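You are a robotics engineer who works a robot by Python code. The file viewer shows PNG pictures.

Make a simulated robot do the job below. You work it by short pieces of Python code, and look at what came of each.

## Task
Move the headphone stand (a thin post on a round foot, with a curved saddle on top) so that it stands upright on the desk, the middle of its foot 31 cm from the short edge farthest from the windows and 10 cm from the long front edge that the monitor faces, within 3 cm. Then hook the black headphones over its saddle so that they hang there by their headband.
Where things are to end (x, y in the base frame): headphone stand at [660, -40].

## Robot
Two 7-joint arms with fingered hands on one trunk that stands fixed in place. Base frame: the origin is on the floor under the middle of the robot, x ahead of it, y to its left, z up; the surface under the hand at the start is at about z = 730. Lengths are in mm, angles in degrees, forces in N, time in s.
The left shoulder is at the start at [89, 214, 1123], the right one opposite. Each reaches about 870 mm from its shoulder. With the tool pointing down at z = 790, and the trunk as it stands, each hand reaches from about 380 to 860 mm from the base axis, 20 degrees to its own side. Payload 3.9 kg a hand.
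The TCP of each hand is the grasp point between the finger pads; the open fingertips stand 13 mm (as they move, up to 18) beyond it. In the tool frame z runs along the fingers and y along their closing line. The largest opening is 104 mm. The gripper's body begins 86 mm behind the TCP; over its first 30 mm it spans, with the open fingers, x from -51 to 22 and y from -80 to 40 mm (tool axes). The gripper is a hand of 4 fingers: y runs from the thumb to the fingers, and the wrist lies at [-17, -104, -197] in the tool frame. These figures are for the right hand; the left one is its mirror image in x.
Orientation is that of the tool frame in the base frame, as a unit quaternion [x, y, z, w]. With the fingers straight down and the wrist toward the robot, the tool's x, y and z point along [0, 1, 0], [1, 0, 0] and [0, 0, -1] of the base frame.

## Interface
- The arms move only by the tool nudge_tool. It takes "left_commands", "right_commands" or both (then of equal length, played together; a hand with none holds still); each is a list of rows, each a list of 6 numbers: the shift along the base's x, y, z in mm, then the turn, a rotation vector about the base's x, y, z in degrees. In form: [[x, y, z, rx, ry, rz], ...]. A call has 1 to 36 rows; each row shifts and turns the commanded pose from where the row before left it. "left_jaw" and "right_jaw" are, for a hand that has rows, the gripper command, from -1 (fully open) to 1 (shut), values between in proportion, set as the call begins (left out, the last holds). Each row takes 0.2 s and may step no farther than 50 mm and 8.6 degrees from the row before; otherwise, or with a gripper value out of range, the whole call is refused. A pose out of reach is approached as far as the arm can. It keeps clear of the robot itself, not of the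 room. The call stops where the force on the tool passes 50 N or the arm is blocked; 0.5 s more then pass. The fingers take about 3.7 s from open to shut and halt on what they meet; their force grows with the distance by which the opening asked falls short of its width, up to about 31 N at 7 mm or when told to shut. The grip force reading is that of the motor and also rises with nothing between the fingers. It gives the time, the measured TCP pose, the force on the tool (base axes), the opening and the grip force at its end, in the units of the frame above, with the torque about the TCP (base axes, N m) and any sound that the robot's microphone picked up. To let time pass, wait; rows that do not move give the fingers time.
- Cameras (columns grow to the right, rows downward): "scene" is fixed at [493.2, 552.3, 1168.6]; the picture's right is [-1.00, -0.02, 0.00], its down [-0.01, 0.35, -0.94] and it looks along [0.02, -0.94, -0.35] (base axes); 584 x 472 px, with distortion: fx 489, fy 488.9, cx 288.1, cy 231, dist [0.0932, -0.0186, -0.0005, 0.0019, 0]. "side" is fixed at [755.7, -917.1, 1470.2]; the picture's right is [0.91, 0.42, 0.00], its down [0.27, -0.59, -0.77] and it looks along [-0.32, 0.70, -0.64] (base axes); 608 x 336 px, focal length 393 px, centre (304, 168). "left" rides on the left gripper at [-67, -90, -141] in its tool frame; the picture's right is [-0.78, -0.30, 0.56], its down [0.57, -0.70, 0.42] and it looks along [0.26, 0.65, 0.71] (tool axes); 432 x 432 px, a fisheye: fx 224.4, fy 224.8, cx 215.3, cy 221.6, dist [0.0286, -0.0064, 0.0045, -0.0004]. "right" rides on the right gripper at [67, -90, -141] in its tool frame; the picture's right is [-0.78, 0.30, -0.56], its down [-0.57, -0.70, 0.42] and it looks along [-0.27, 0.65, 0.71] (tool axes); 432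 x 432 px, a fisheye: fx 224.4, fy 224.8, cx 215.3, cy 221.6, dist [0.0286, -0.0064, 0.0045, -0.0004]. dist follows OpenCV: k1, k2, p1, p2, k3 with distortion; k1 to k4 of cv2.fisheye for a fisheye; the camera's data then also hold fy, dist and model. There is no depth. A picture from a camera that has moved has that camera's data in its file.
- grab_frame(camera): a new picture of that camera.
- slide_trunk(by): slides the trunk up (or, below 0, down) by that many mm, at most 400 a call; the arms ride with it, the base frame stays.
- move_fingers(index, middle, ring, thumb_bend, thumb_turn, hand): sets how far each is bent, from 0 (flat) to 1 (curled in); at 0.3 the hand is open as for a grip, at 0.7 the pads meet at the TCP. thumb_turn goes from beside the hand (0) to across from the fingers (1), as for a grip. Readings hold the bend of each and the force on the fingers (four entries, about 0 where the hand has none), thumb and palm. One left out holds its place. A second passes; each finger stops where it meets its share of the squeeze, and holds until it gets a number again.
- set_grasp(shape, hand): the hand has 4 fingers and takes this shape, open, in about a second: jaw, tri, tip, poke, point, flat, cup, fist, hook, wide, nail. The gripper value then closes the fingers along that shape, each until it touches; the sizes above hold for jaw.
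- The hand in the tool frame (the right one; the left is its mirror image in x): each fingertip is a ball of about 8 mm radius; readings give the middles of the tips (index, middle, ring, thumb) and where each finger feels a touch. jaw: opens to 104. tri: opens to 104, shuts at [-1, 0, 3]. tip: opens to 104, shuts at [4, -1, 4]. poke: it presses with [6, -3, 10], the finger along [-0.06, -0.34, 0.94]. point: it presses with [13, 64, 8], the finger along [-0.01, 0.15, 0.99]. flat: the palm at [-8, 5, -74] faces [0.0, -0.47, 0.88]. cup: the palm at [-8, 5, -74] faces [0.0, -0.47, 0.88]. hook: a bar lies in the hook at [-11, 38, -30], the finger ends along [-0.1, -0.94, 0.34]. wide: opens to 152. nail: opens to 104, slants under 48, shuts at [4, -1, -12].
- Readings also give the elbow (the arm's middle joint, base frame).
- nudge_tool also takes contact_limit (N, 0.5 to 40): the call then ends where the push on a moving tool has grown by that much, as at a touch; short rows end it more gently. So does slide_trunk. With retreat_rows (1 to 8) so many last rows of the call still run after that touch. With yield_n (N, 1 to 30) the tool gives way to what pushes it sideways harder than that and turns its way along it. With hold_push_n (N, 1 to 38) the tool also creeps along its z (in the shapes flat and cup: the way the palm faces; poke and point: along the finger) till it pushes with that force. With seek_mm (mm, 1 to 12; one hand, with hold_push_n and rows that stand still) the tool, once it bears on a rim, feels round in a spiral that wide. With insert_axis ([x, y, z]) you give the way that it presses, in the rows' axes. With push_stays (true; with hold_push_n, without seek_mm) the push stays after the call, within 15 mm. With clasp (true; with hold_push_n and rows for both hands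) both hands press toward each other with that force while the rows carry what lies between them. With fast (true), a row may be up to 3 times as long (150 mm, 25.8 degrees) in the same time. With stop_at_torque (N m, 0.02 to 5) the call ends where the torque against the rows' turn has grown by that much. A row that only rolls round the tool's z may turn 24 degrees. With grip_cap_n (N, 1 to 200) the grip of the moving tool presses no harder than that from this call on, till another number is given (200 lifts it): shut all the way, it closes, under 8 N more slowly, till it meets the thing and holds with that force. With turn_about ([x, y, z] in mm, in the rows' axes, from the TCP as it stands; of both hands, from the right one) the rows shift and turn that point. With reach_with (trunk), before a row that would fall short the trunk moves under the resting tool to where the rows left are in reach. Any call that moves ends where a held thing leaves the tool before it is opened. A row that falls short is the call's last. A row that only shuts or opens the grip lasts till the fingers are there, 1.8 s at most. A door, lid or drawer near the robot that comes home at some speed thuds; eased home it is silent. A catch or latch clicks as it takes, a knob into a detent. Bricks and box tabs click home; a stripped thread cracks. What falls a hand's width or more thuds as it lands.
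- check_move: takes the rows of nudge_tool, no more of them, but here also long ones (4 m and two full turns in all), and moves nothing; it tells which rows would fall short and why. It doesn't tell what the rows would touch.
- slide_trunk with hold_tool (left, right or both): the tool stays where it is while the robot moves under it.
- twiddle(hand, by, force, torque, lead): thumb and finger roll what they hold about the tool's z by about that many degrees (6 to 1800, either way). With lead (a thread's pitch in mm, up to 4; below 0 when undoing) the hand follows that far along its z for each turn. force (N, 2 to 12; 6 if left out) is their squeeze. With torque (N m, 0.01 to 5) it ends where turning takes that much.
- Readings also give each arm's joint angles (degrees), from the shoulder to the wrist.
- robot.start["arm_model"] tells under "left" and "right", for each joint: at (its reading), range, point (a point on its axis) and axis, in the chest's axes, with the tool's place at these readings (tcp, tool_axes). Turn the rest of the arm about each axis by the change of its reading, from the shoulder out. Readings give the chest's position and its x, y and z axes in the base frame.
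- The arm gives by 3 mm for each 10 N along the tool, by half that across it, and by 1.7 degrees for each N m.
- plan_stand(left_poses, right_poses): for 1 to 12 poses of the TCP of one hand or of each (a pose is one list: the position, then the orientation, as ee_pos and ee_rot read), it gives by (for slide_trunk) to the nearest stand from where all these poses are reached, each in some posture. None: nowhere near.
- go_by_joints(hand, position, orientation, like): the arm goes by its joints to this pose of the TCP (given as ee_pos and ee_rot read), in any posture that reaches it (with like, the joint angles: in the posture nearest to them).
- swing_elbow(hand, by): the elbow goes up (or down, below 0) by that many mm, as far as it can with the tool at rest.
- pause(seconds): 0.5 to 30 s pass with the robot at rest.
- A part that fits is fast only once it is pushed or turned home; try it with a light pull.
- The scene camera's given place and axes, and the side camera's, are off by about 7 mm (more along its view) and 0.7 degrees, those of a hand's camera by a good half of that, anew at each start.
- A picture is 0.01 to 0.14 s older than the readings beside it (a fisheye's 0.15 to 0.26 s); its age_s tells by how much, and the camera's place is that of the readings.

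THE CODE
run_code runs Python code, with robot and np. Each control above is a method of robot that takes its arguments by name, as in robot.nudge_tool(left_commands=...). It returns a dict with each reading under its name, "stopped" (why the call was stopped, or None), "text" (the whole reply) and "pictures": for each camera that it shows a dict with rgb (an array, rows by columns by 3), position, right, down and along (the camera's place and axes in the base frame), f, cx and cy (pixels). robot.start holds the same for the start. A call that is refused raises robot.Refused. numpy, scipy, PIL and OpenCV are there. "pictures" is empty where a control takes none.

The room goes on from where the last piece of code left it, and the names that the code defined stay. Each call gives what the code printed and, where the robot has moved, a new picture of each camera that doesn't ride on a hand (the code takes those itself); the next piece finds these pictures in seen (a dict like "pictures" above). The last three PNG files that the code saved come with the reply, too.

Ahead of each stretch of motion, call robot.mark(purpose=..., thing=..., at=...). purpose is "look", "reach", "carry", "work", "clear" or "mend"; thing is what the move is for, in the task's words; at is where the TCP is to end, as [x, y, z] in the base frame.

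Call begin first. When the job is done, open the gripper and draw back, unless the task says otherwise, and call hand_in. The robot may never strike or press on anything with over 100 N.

Request:
begin()

```text
The code runs in /workdir/runs/start0.
time: 0.0
left_ee_pos: [599.3, -101.0, 1140.4]
left_ee_rot: [0.707, 0.707, 0.001, -0.001]
left_ft_force: [-0.4, -0.2, 0.7]
left_wrist_torque: [0.06, -0.02, -0.04]
left_grip_width: 103.8
left_gripper_force: 0.0
left_shape: jaw
left_bend: [0.3, 0.3, 0.3, 0.3, 0.98]
left_finger forces: [0.0, 0.1, 0.0, 0.0, 0.0, 0.0]
left_fingertips: [[-12.3, 58.5, 2.9], [11.1, 59.9, 3.9], [35.3, 60.2, -0.3], [-0.7, -60.6, 1.0]]
left_joint angles: [115.1, 30.8, -72.6, 61.4, -98.4, 86.3, -124.4]
left_elbow: [346.8, 212.4, 1261.4]
right_ee_pos: [369.9, -481.1, 1091.1]
right_ee_rot: [0.707, 0.707, 0.0, 0.0]
right_ft_force: [-0.2, -0.4, 1.0]
right_wrist_torque: [-0.02, -0.02, -0.02]
right_grip_width: 103.6
right_gripper_force: 0.1
right_shape: jaw
right_bend: [0.3, 0.3, 0.3, 0.3, 0.98]
right_finger forces: [0.0, 0.1, 0.0, 0.1, 0.1, 0.0]
right_fingertips: [[11.9, 58.7, 3.4], [-11.4, 60.1, 4.1], [-35.2, 59.2, 0.3], [0.2, -59.4, 0.7]]
right_joint angles: [-1.0, 63.3, 55.5, 127.2, 81.3, -113.5, 15.3]
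right_elbow: [85.0, -492.7, 988.0]
trunk travel left (down, up): [-548.0, 392.0]
chest position: [0.2, 0.5, 1094.4]
chest axes: [[1.0, -0.0002, -0.0002], [0.0002, 1.0, 0.0002], [0.0002, -0.0002, 1.0]]
at 0 s; pictures: scene, side
```

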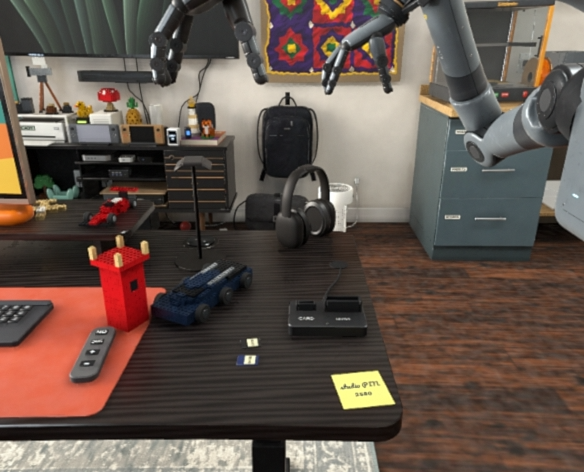

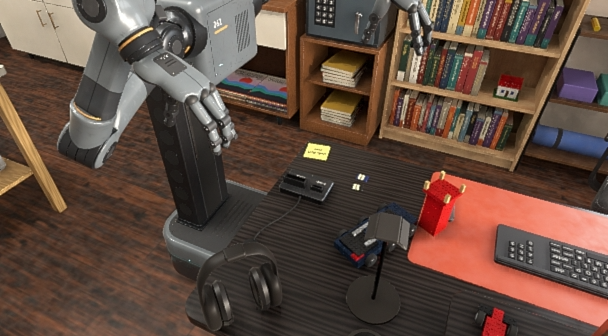

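```python
from PIL import Image
import cv2
print(robot.start.keys())
P={}
for c in ['scene','side','left','right']:
    r=robot.grab_frame(camera=c)
    P[c]=r['pictures'][c]
    print(c,{k:v for k,v in P[c].items() if k!='rgb'})
def save(p,name,s=2,box=None,gamma=1.0):
    im=p['rgb'] if isinstance(p,dict) else p
    if box: im=im[box[1]:box[3],box[0]:box[2]]
    im=(255*(im/255.)**gamma).astype(np.uint8)
    im=cv2.resize(im,None,fx=s,fy=s,interpolation=cv2.INTER_CUBIC)
    Image.fromarray(im).save(name)
save(P['left'],'l.png',2,gamma=.7);save(P['right'],'r.png',2,gamma=.7);save(P['scene'],'s.png',2,gamma=.7)
print(robot.start['arm_model'])
```

```text
dict_keys(['stopped', 'text', 'time', 'left_ee_pos', 'left_ee_rot', 'left_ft_force', 'left_wrist_torque', 'left_grip_width', 'left_gripper_force', 'left_shape', 'left_bend', 'left_finger forces', 'left_fingertips', 'left_joint angles', 'left_elbow', 'right_ee_pos', 'right_ee_rot', 'right_ft_force', 'right_wrist_torque', 'right_grip_width', 'right_gripper_force', 'right_shape', 'right_bend', 'right_finger forces', 'right_fingertips', 'right_joint angles', 'right_elbow', 'trunk travel left (down, up)', 'chest position', 'chest axes', 'pictures', 'arm_model'])
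scene {'position': array([ 493.2,  552.3, 1168.6]), 'right': array([-0.9998, -0.0203,  0.    ]), 'down': array([-0.0071,  0.3519, -0.936 ]), 'along': array([ 0.019 , -0.9358, -0.352 ]), 'f': 489.0, 'cx': 288.1, 'cy': 231.0, 'fy': 488.9, 'dist': array([ 0.0932, -0.0186, -0.0005,  0.0019,  0.    ]), 'model': 'radial', 'age_s': 0.047}
side {'position': array([ 755.7, -917.1, 1470.2]), 'right': array([0.9095, 0.4156, 0.    ]), 'down': array([ 0.2677, -0.5857, -0.765 ]), 'along': array([-0.318 ,  0.6958, -0.644 ]), 'f': 393.0, 'cx': 304.0, 'cy': 168.0, 'age_s': 0.05}
left {'position': array([ 506.8, -167.6, 1282.7]), 'right': array([-0.2976, -0.7752, -0.5573]), 'down': array([-0.7003,  0.5739, -0.4244]), 'along': array([ 0.6488,  0.264 , -0.7136]), 'f': 224.4, 'cx': 215.3, 'cy': 221.6, 'fy': 224.8, 'dist': array([ 0.0286, -0.0064,  0.0045, -0.0004]), 'model': 'fisheye', 'age_s': 0.232}
right {'position': array([ 280. , -412.8, 1232.2]), 'right': array([ 0.2962, -0.7762,  0.5566]), 'down': array([-0.7017, -0.5721, -0.4245]), 'along': array([ 0.648 , -0.2649, -0.7141]), 'f': 224.4, 'cx': 215.3, 'cy': 221.6, 'fy': 224.8, 'dist': array([ 0.0286, -0.0064,  0.0045, -0.0004]), 'model': 'fisheye', 'age_s': 0.208}
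{'left': {'at': [115.1, 30.81, -72.65, 61.4, -98.44, 86.3, -124.4], 'range': [[-66.0, 170.0], [-23.0, 147.0], [-147.0, 147.0], [2.0, 144.0], [-164.0, 164.0], [-115.0, 115.0], [-172.0, 172.0]], 'point': [[69.8, 153.7, 0.1], [88.4, 214.6, 28.0], [164.8, 223.6, 68.2], [345.2, 214.8, 164.3], [420.4, 141.9, 206.8], [493.2, -83.7, 243.0], [526.3, -83.7, 199.0]], 'axis': [[0.0, -0.9554, -0.2953], [-0.4244, -0.2674, 0.8651], [-0.88, -0.1033, -0.4636], [0.4687, -0.0305, -0.8828], [-0.4889, 0.8234, -0.288], [0.659, 0.5649, 0.4966], [-0.602, 0.0002, 0.7985]], 'slides': [False, False, False, False, False, False, False], 'tcp': [597.6, -100.6, 46.4], 'tool_axes': [[0.0002, 1.0, -0.0002], [1.0, -0.0002, 0.0002], [0.0002, -0.0002, -1.0]]}, 'right': {'at': [-0.97, 63.31, 55.54, 127.17, 81.29, -113.53, 15.33], 'range': [[-66.0, 170.0], [-23.0, 147.0], [-147.0, 147.0], [2.0, 144.0], [-164.0, 164.0], [-115.0, 115.0], [-172.0, 172.0]], 'point': [[69.8, -153.3, 0.1], [69.5, -222.9, 0.1], [68.5, -300.4, -38.8], [83.3, -492.3, -108.0], [144.2, -493.8, -12.8], [265.1, -497.0, 194.3], [298.2, -497.0, 150.4]], 'axis': [[0.0, -0.9553, 0.2957], [-0.9999, 0.005, 0.016], [-0.0117, -0.8935, -0.4489], [-0.8176, -0.25, 0.5188], [0.4658, 0.2426, 0.851], [0.2109, -0.9644, 0.1594], [0.6019, -0.0004, -0.7986]], 'slides': [False, False, False, False, False, False, False], 'tcp': [369.6, -480.2, -2.3], 'tool_axes': [[0.0002, 1.0, -0.0003], [1.0, -0.0002, 0.0001], [0.0001, -0.0003, -1.0]]}}
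at 0 s; pictures: l.png, r.png, s.png
```

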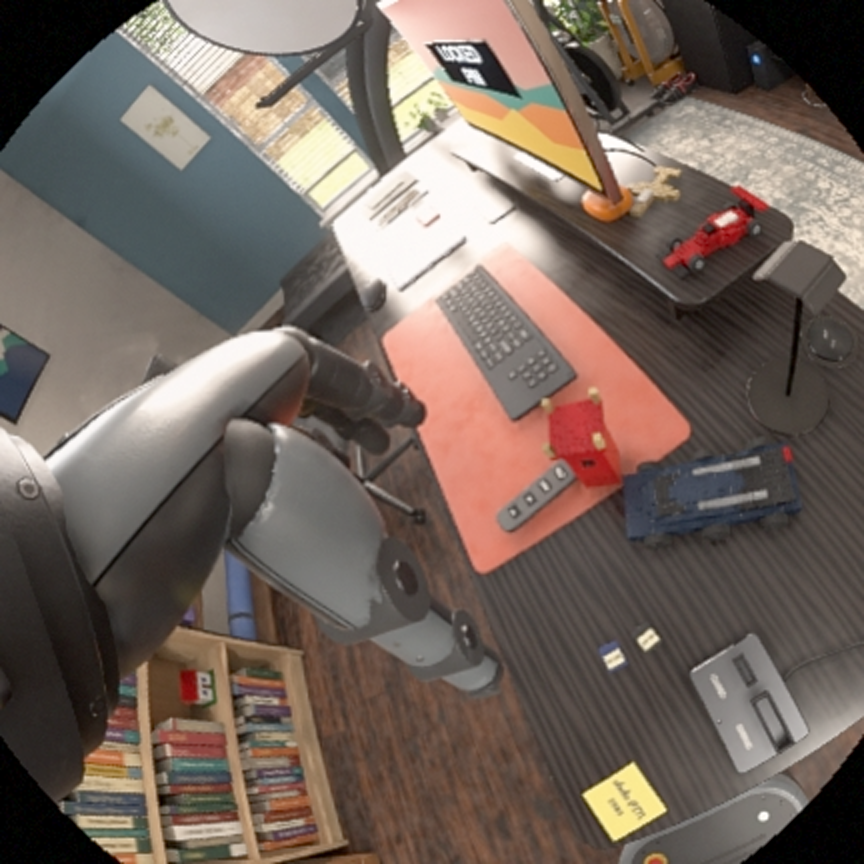

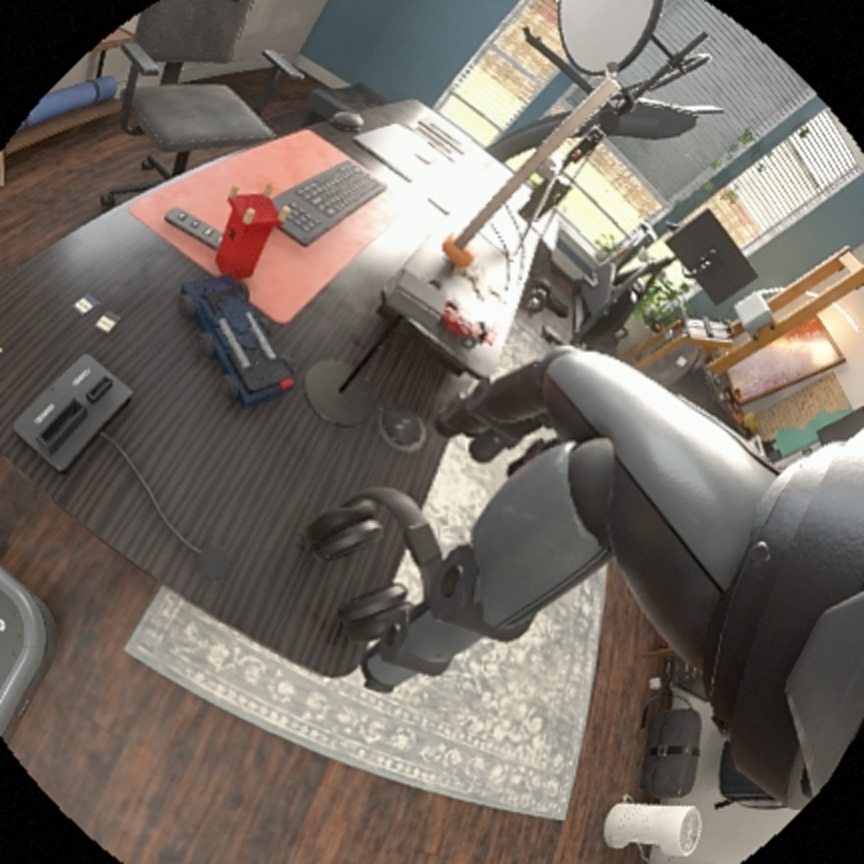

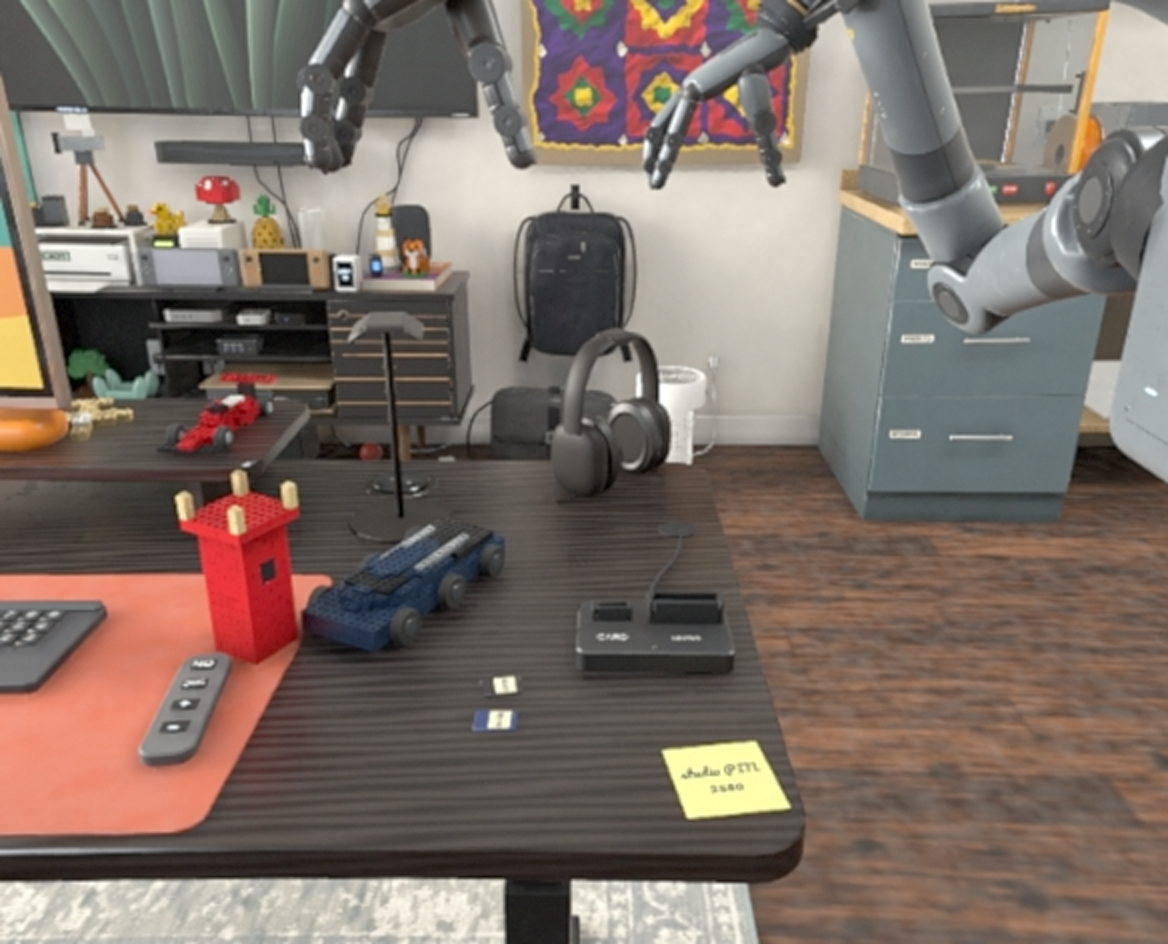

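```python
def ray(p,uv):
    u,v=uv
    K=np.array([[p['f'],0,p['cx']],[0,p.get('fy',p['f']),p['cy']],[0,0,1.]])
    pt=np.array([[[u,v]]],float)
    if p.get('model')=='fisheye':
        x,y=cv2.fisheye.undistortPoints(pt,K,np.array(p['dist'],float))[0,0]
    elif 'dist' in p:
        x,y=cv2.undistortPoints(pt,K,np.array(p['dist'],float))[0,0]
    else:
        x,y=(u-p['cx'])/p['f'],(v-p['cy'])/p['f']
    d=p['right']*x+p['down']*y+p['along']
    return np.array(p['position'],float),d/np.linalg.norm(d)
def onz(p,uv,z=730):
    o,d=ray(p,uv); return o+d*(z-o[2])/d[2]
def proj(p,X):
    X=np.atleast_2d(np.array(X,float))-p['position']
    c=np.stack([X@p['right'],X@p['down'],X@p['along']],1)
    K=np.array([[p['f'],0,p['cx']],[0,p.get('fy',p['f']),p['cy']],[0,0,1.]])
    if p.get('model')=='fisheye':
        r=np.hypot(c[:,0],c[:,1]); th=np.arctan2(r,c[:,2]); k=p['dist']
        td=th*(1+k[0]*th**2+k[1]*th**4+k[2]*th**6+k[3]*th**8)
        return np.stack([K[0,0]*td*c[:,0]/r+K[0,2],K[1,1]*td*c[:,1]/r+K[1,2]],1)
    return cv2.projectPoints(c,np.zeros(3),np.zeros(3),K,np.array(p.get('dist',np.zeros(5)),float))[0][:,0]
def tri(obs):
    A=np.zeros((3,3));b=np.zeros(3);R=[]
    for p,uv in obs:
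        o,d=ray(p,uv);M=np.eye(3)-np.outer(d,d);A+=M;b+=M@o;R.append((M,o))
    X=np.linalg.solve(A,b)
    return X.round(1),[round(float(np.linalg.norm(M@(X-o))),1) for M,o in R]
def crop(p,name,box,s=6,gamma=.6,pts=None,step=10):
    im=p['rgb'][box[1]:box[3],box[0]:box[2]]
    im=(255*(im/255.)**gamma).astype(np.uint8)
    im=cv2.resize(im,None,fx=s,fy=s,interpolation=cv2.INTER_CUBIC).copy()
    for u in range((box[0]//step+1)*step,box[2],step):
        x=int((u-box[0]+.5)*s);cv2.line(im,(x,0),(x,6),(255,255,0),1);cv2.putText(im,str(u),(x-12,18),0,.35,(255,255,0),1)
    for v in range((box[1]//step+1)*step,box[3],step):
        y=int((v-box[1]+.5)*s);cv2.line(im,(0,y),(6,y),(255,255,0),1);cv2.putText(im,str(v),(8,y+4),0,.35,(255,255,0),1)
    if pts is not None:
        for u,v in proj(p,pts):
            cv2.circle(im,(int((u-box[0]+.5)*s),int((v-box[1]+.5)*s)),1,(0,255,0),-1)
    Image.fromarray(im).save(name)
def avg(c,n=6):
    ps=[robot.grab_frame(camera=c)['pictures'][c] for i in range(n)]
    p=dict(ps[-1]);p['rgb']=np.mean([q['rgb'] for q in ps],0)
    return p
for c in P: P[c]=avg(c,4)
crop(P['scene'],'a.png',(160,145,345,280))
crop(P['side'],'b.png',(180,195,430,336),s=5)
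crop(P['right'],'c.png',(130,120,260,350),s=5)
```

```text
at 0 s; pictures: a.png, b.png, c.png
```

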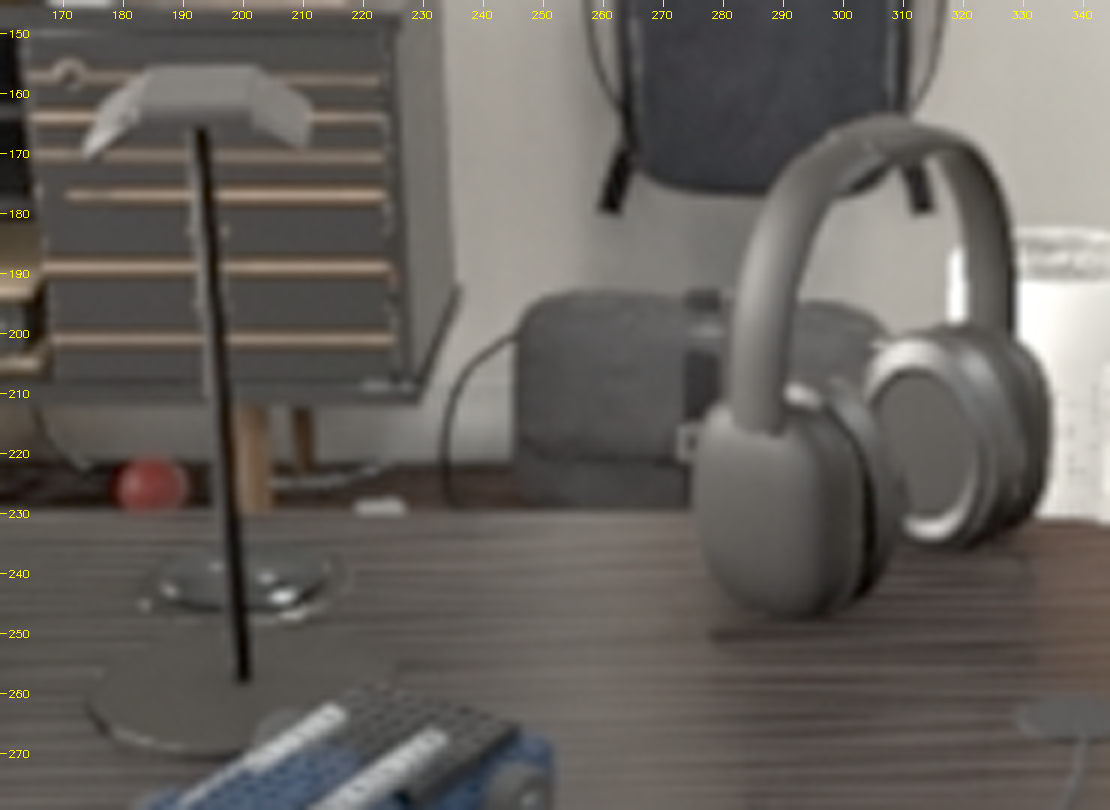

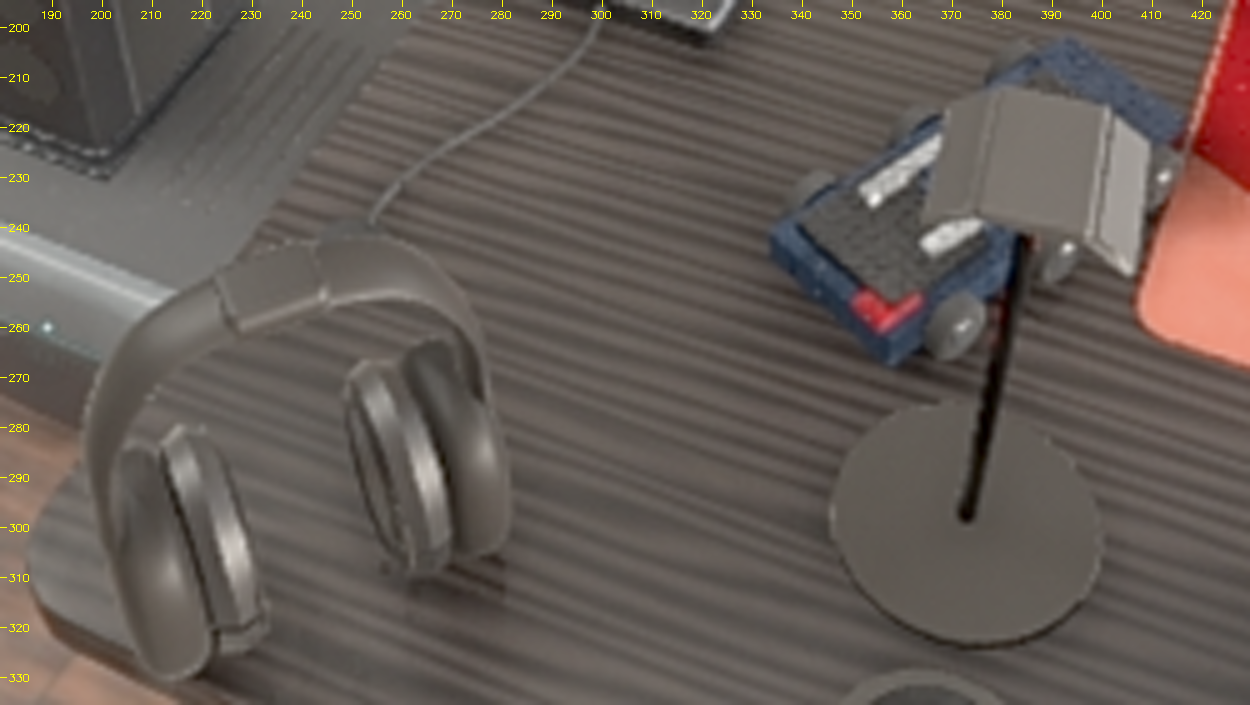

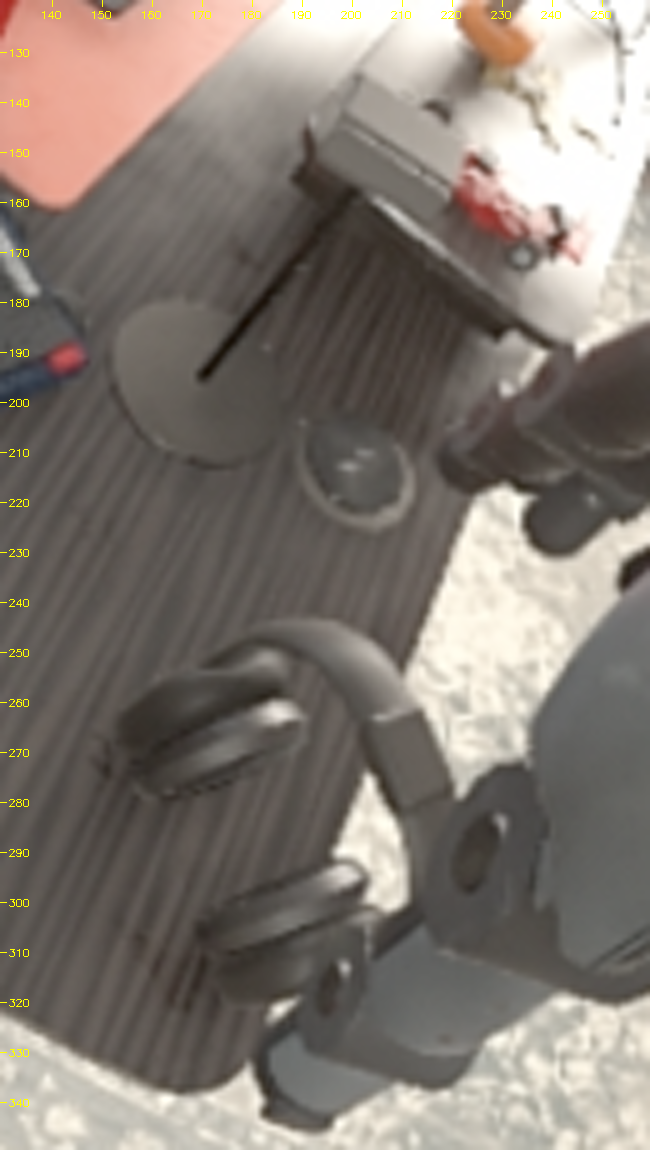

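```python
sc,sd,L,Rr=P['scene'],P['side'],P['left'],P['right']
print('post base',tri([(sc,(200,258)),(sd,(373,298)),(Rr,(170,195)),(L,(394,197))]))
for p,uv in [(sc,(200,258)),(sd,(373,298)),(Rr,(170,195)),(L,(394,197))]: print(onz(p,uv,735))
print('saddle top',tri([(sc,(192.5,158.5)),(sd,(387.5,226.5)),(Rr,(210,146.5))]))
print('band top',tri([(sc,(307,165)),(sd,(234,251.5)),(Rr,(212,271))]))
print('sticky',tri([(sc,(363,389.5)),(sd,(317,151.5)),(L,(312,401))]))
print('blue sd',tri([(sc,(247,359.5)),(sd,(362,178)),(L,(305.5,327.5)),(Rr,(42.5,152))]))
print('black sd',tri([(sc,(252,342)),(sd,(356,187)),(L,(324,319)),(Rr,(53,161.5))]))
th=np.linspace(0,2*np.pi,60)
circ=lambda c,r,z:np.stack([c[0]+r*np.cos(th),c[1]+r*np.sin(th),z+0*th],1)
pts=circ((660,-40),57,730)
crop(P['scene'],'a.png',(40,220,420,450),s=3,pts=pts,step=20)
crop(P['left'],'b.png',(210,100,432,432),s=4,pts=pts)
crop(P['side'],'c.png',(260,120,500,290),s=5,pts=pts)
```

```text
post base (array([ 706.5, -438. ,  731.9]), [2.1, 9.7, 4.7, 3.8])
[ 706.30343312 -428.36064019  735.        ]
[ 698.52285231 -445.82558458  735.        ]
[ 709.61478698 -436.26925376  735.        ]
[ 708.62998984 -434.54353878  735.        ]
saddle top (array([ 703.5, -437.3,  952.7]), [5.6, 6.6, 1.7])
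band top (array([ 468.8, -567.7,  911.1]), [3.3, 7.9, 5.8])
sticky (array([396.9, -12. , 721.5]), [4.5, 9.5, 7.1])
blue sd (array([567. , -74.4, 725.2]), [1.2, 12.7, 9.0, 6.5])
black sd (array([ 563.6, -120.9,  726.2]), [1.7, 11.4, 7.0, 6.9])
at 0 s; pictures: a.png, b.png, c.png
```

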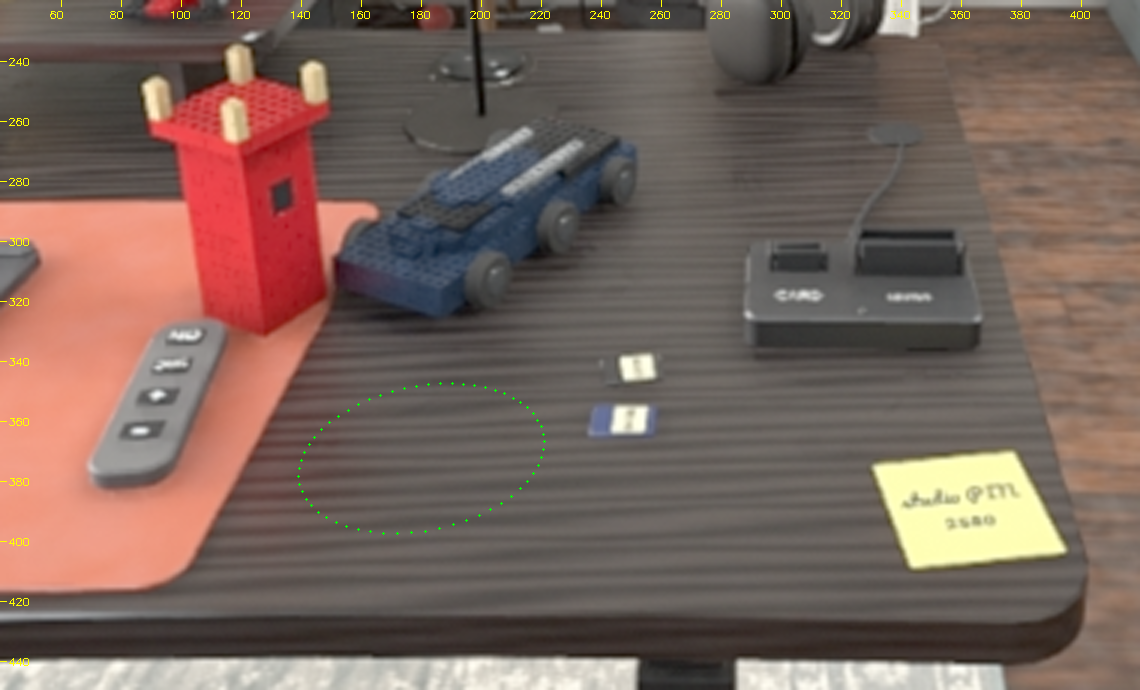

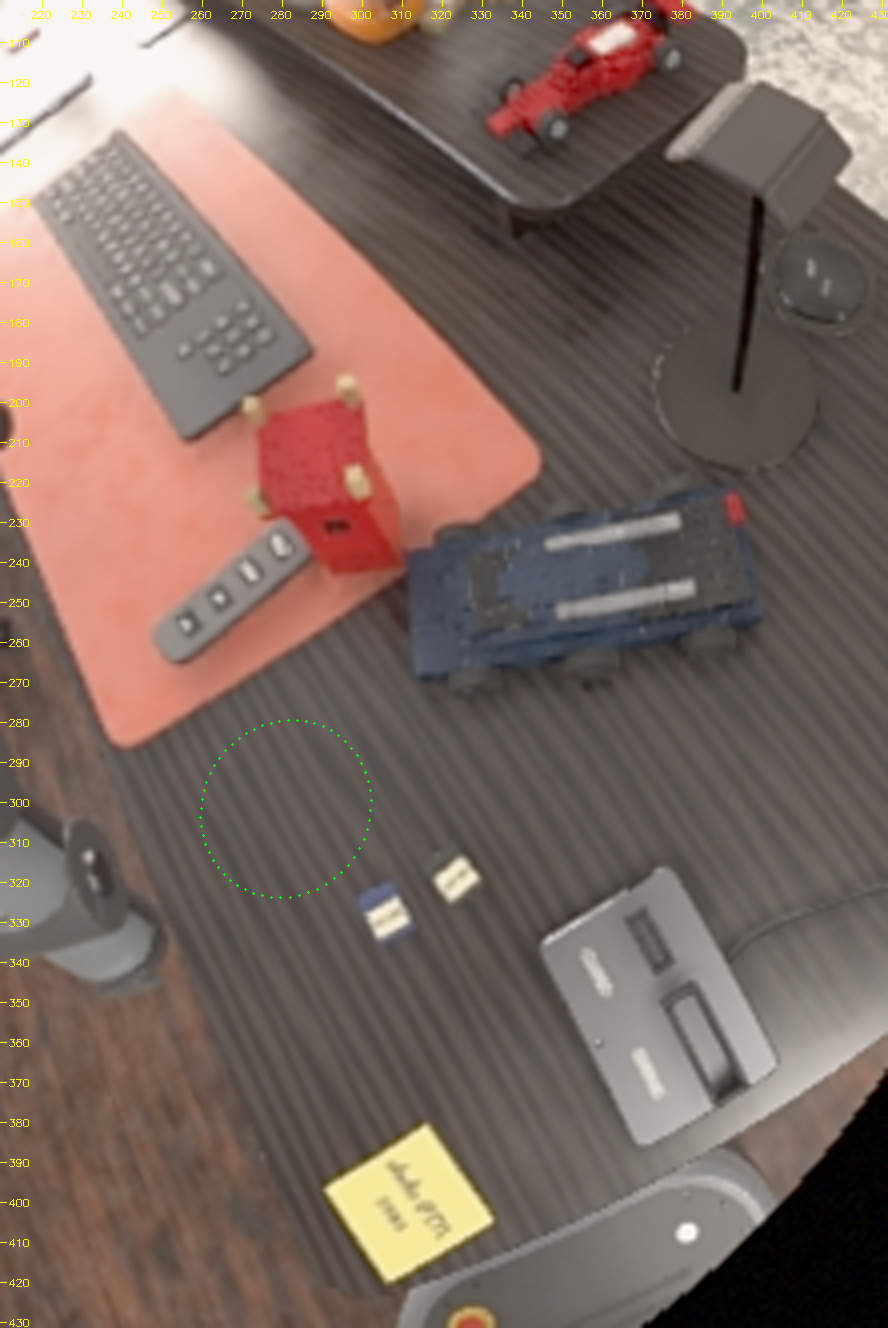

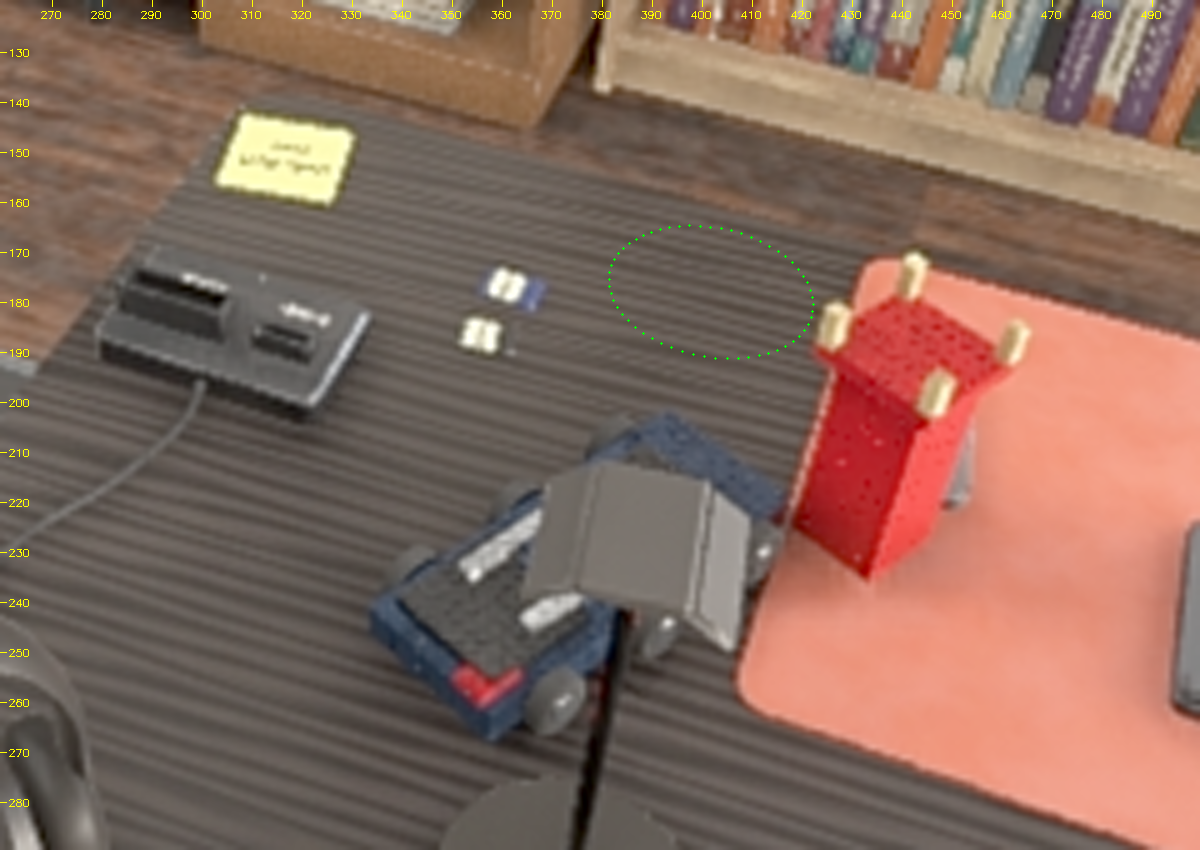

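```python
def multi(items,name,s=10,gamma=.6,pts=None,step=5):
    ims=[]
    for p,box in items:
        crop(p,'/tmp/t.jpg' if False else 'tmp_.bmp',box,s=s,gamma=gamma,pts=pts,step=step); ims.append(np.array(Image.open('tmp_.bmp')))
    H=max(i.shape[0] for i in ims)
    Image.fromarray(np.hstack([np.pad(i,((0,H-i.shape[0]),(0,4),(0,0))) for i in ims])).save(name)
multi([(sc,(168,148,218,180)),(sd,(358,205,415,255))],'a.png',s=12)
multi([(L,(370,112,428,162)),(Rr,(185,126,235,172))],'b.png',s=12)
multi([(sd,(215,235,260,268)),(Rr,(193,252,230,292)),(sc,(292,158,325,182))],'c.png',s=12)
```

```text
at 0 s; pictures: a.png, b.png, c.png
```

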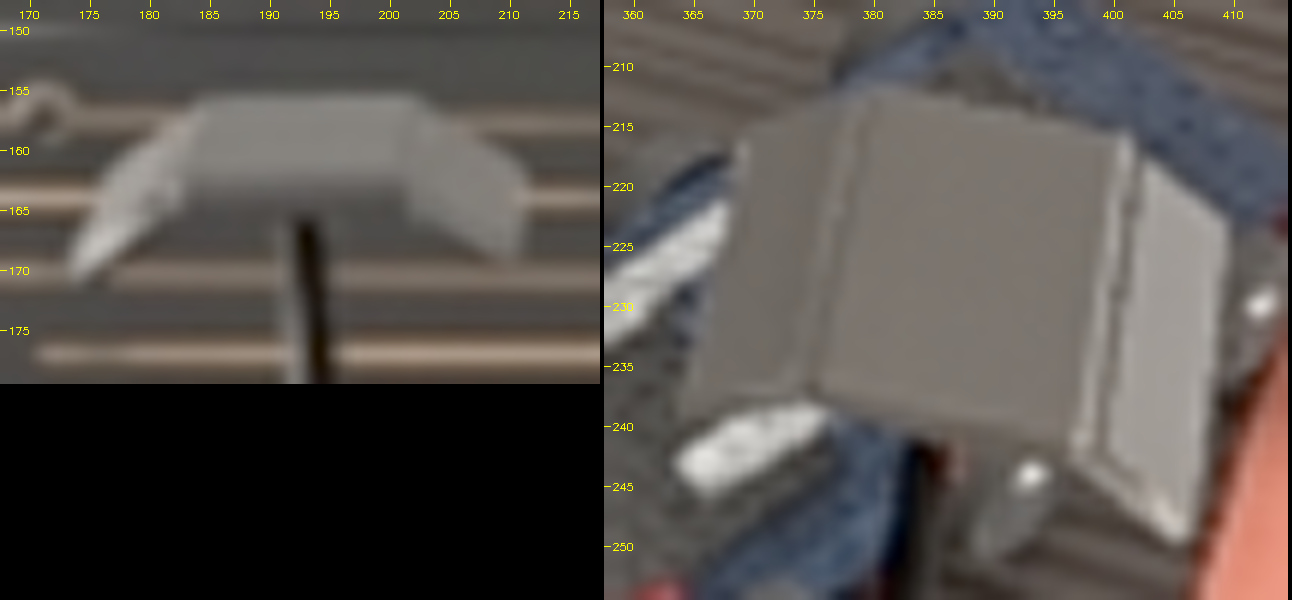

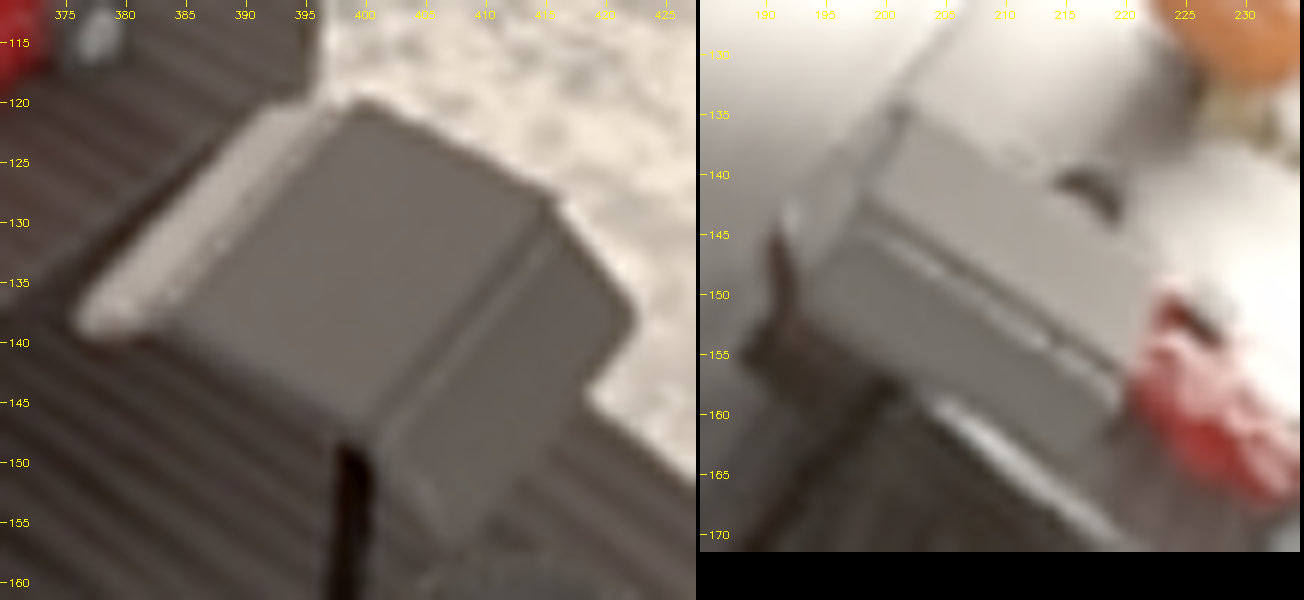

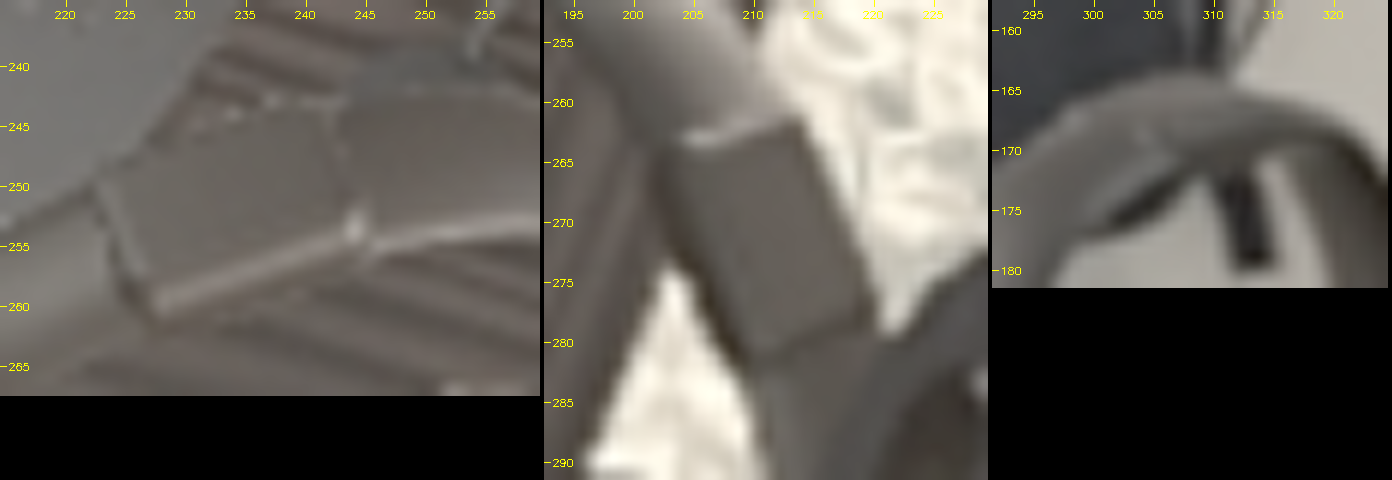

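```python
from scipy.spatial.transform import Rotation as Ro
st=robot.start
def tips(r,h):
    return np.array(r[h+'_ee_pos'])+Ro.from_quat(r[h+'_ee_rot']).apply(np.array(r[h+'_fingertips']))
tp=np.vstack([tips(st,'left'),tips(st,'right')])
crop(Rr,'a.png',(0,80,160,245),s=6)
multi([(sc,(140,40,185,95)),(sc,(240,40,280,95)),(sc,(315,50,400,100))],'b.png',s=8,pts=tp,step=10)
multi([(sd,(190,100,250,165)),(sd,(400,10,450,65))],'c.png',s=10,pts=tp,step=10)
```

```text
at 0 s; pictures: a.png, b.png, c.png
```

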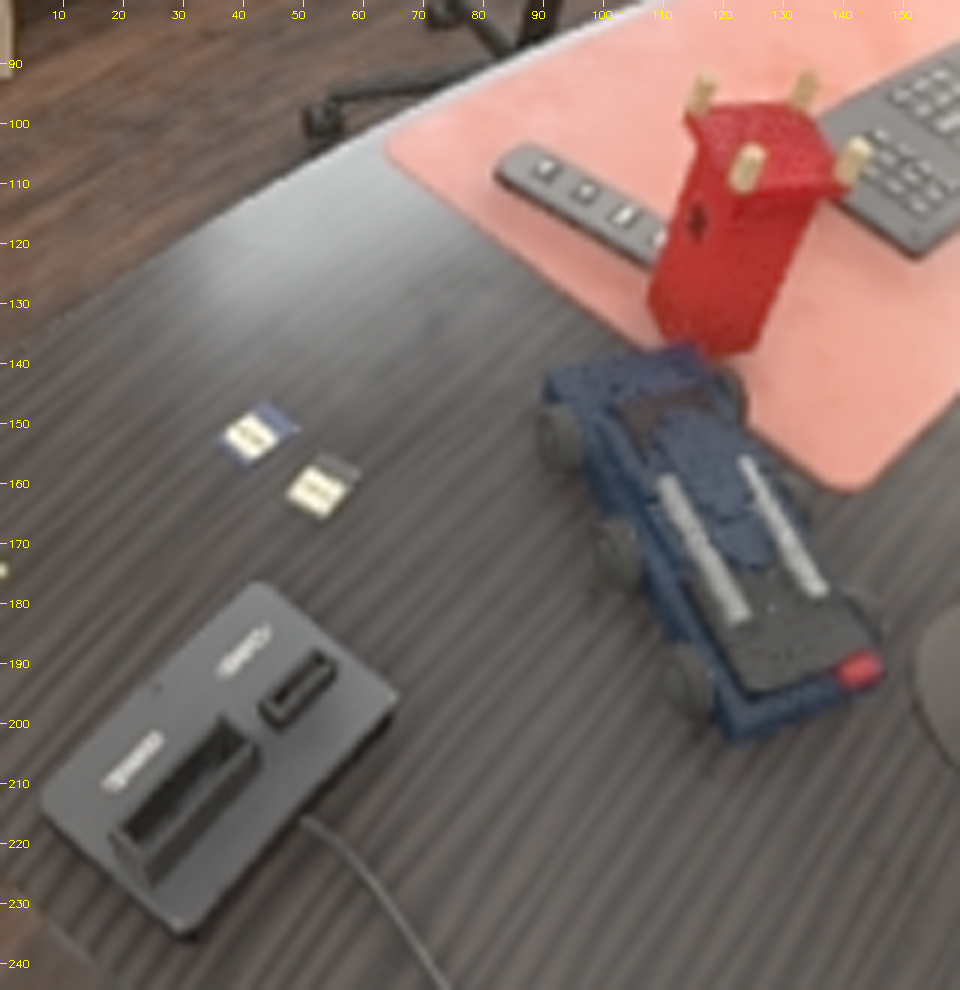

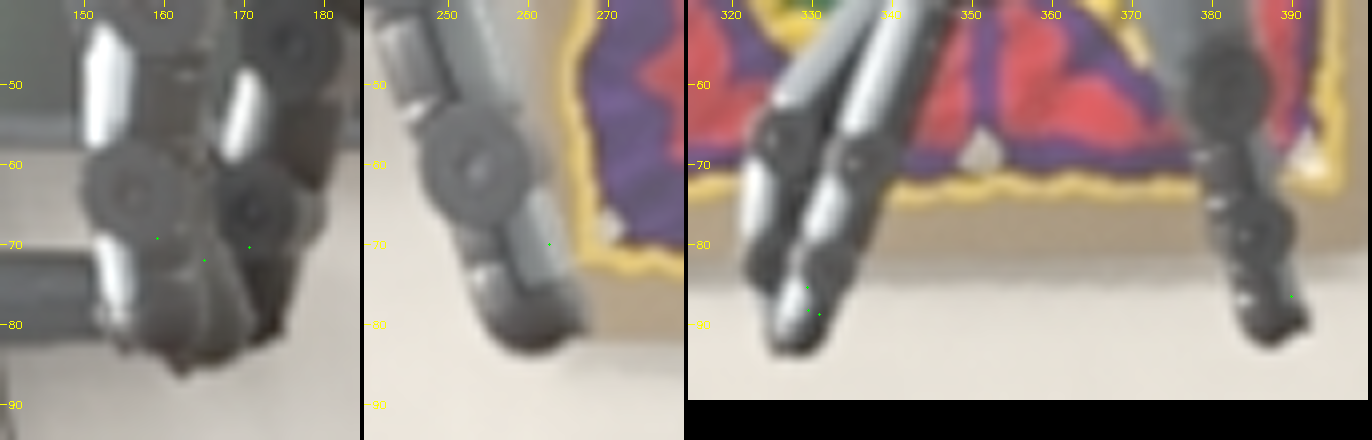

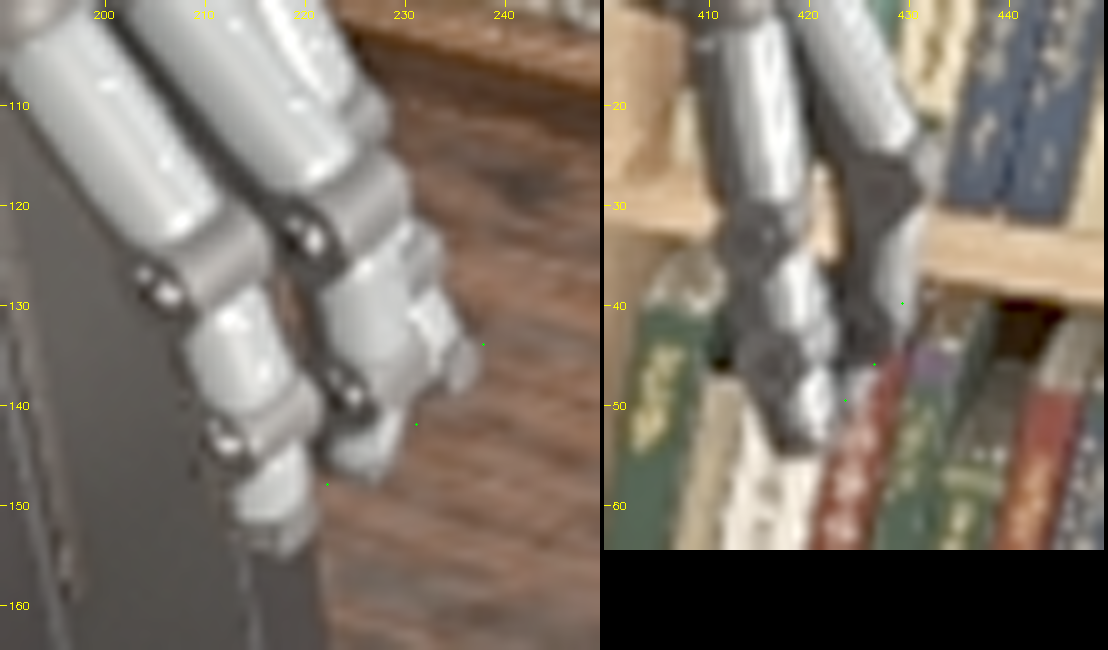

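```python
from scipy.optimize import least_squares
views={'sc':(sc,'scene'),'sd':(sd,'side'),'L':(L,'left'),'R':(Rr,'right')}
obs={
'postbase':{'sc':(200,258),'sd':(373,298),'R':(170.2,195),'L':(393.6,196.5)},
'bluesd':{'sc':(250,359.5),'sd':(361,176.8),'R':(41.5,152),'L':(306.5,328.5)},
'blacksd':{'sc':(252.3,342),'sd':(355.7,186.5),'R':(52.5,161),'L':(323.7,319)},
'st1':{'sc':(330.5,374.5),'sd':(326,160.7),'L':(316.5,380)},
'st2':{'sc':(378.5,370),'sd':(302.5,156.5),'L':(333.5,404.5)},
'st3':{'sc':(395.3,403.7),'sd':(307.8,141.7),'L':(307,420.7)},
'st4':{'sc':(343,409.3),'sd':(330.8,145.5),'L':(290,396)},
'sadA':{'sc':(182,161.5),'sd':(401.3,215.7),'L':(382.5,137.3),'R':(202,134.5)}, # +x +y
'sadB':{'sc':(201.7,161.7),'sd':(378.5,211.5),'L':(400,146.5),'R':(198,142)}, # -x +y
'sadC':{'sc':(202.5,155.3),'sd':(374.7,236.5),'L':(415.7,127.5),'R':(220,157.3)},
'sadD':{'sc':(184,155.3),'sd':(397.3,241),'L':(399,119.3)},
'b1':{'sd':(241.5,243),'R':(203,263.7)},
'b2':{'sd':(244.5,253.3),'R':(213.8,261.2)},
'b3':{'sd':(227.3,259.3),'R':(220.3,278)},
'b4':{'sd':(222.7,248.7),'R':(210.3,281)},
'peg1':{'sc':(118,253.5),'sd':(442.7,171.5),'R':(117.3,93),'L':(273,222)},
'peg2':{'sc':(144.5,241),'sd':(426.7,181.8),'R':(125.3,104.5),'L':(298,217.5)},
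'peg3':{'sc':(119.5,235.5),'sd':(447.7,195.5),'R':(143,103.5),'L':(296,194.5)},
'peg4':{'sc':(91.5,246),'sd':(463.5,185.2),'R':(134.7,92.3),'L':(272,199.5)},
'led':{'sc':(327,323),'sd':(312,175),'R':(25.5,194),'L':(359,360)},
}
known={'lth':(tp[3],{'sc':(260.5,77.5)}),'rth':(tp[7],{'sc':(387.3,89)}),
 'rring':(tp[6],{'sd':(217,150.5)}),'rmid':(tp[5],{'sd':(225.7,143.5)}),'lind':(tp[0],{'sd':(418.7,51.5),'sc':(168.5,76.5)})}
ondesk=['bluesd','blacksd','st1','st2','st3','st4']
cams=['scene','side','left','right']
def corr(p,d):
    M=np.stack([p['right'],p['down'],p['along']],1)
    q=dict(p);q['position']=p['position']+M@d[:3]
    M2=M@Ro.from_rotvec(np.radians(d[3:])).as_matrix()
    q['right'],q['down'],q['along']=M2.T
    return q
def BA(verbose=True):
    names=list(obs)
    X0=np.array([tri([(views[v][0],uv) for v,uv in obs[n].items()])[0] for n in names])
    def res(x):
        D=dict(zip(cams,x[:24].reshape(4,6)));X=x[25:].reshape(-1,3);r=[]
        V={v:corr(p,D[c]) for v,(p,c) in views.items()}
        for v in V:
            idx=[i for i,n in enumerate(names) if v in obs[n]]
            if idx: r+=list(((proj(V[v],X[idx])-np.array([obs[names[i]][v] for i in idx]))/.6).ravel())
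        for n,Xi in zip(names,X):
            if n in ondesk: r.append((Xi[2]-x[24]-(2 if 'sd' in n else 0))/1.)
        r.append((x[24]-730)/3)
        for n,(Xi,o) in known.items():
            for v,uv in o.items(): r+=list((proj(V[v],Xi)[0]-uv)/1.5)
        for c in cams:
            k=1 if c in('scene','side') else .55
            r+=list(D[c]/(k*np.array([5,5,8,.5,.5,.5])))
        return np.array(r)
    s=least_squares(res,np.r_[np.zeros(24),730,X0.ravel()],loss='soft_l1')
    D=dict(zip(cams,s.x[:24].reshape(4,6)));X=dict(zip(names,s.x[25:].reshape(-1,3)))
    if verbose:
        print('rms',np.sqrt(np.mean(s.fun**2)),'desk',s.x[24])
        for c in cams: print(c,D[c].round(2))
        for n in names: print(n,X[n].round(1))
    return D,X
D,X=BA()
V={v:corr(p,D[c]) for v,(p,c) in views.items()}
print('desk edges',[onz(V['sc'],uv,730).round() for uv in [(50,424.5),(350,424.5),(380,325),(360,255)]])
print('foot', [onz(V['sd'],uv,735).round() for uv in [(345.5,297),(400.3,303),(375,323),(372,274.5)]])
print('wing',tri([(V['sc'],(211,161.5)),(V['sd'],(364,238)),(V['L'],(422.5,137.5))]),tri([(V['sc'],(173.5,169)),(V['sd'],(409.5,223)),(V['L'],(376,137.5))]))
```

```text
rms 0.5453073877174573 desk 728.919649546713
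scene [ -0.18 -13.24  -4.56  -0.53   0.18   0.19]
side [ 2.32 -3.77  2.83  0.02  0.51 -0.13]
left [ 5.9   1.77  1.75 -0.07  0.19 -0.1 ]
right [ 1.11  0.61 -8.18 -0.12 -0.04 -0.08]
postbase [ 705.9 -436.7  735.6]
bluesd [563.1 -74.2 730.9]
blacksd [ 562.9 -119.8  731.1]
st1 [442.5 -43.5 728.5]
st2 [371.1 -55.5 728.7]
st3 [359.3  15.  728.9]
st4 [430.8  28.6 729.3]
sadA [ 719.5 -402.9  958.8]
sadB [ 681.6 -408.6  958.9]
sadC [ 690.6 -467.6  958.4]
sadD [ 727.5 -462.   959.1]
b1 [ 470.7 -542.5  912.2]
b2 [ 487.6 -560.3  912.7]
b3 [ 466.1 -584.   912.1]
b4 [ 447.9 -567.6  913.2]
peg1 [ 768.4 -142.5  875.8]
peg2 [ 742.  -191.8  876.4]
peg3 [ 791.9 -218.   875.8]
peg4 [ 818.9 -169.3  876.3]
led [ 441.5 -147.6  750.1]
desk edges [array([801.,  57., 730.]), array([425.,  56., 730.]), array([ 349., -176.,  730.]), array([ 348., -469.,  730.])]
foot [array([ 653., -458.,  735.]), array([ 761., -424.,  735.]), array([ 725., -488.,  735.]), array([ 687., -381.,  735.])]
wing (array([ 673.4, -468. ,  945.7]), [0.5, 0.4, 0.3]) (array([ 736.7, -401.6,  945.7]), [0.9, 0.6, 0.9])
at 0 s; pictures: none, as the robot has not moved
```

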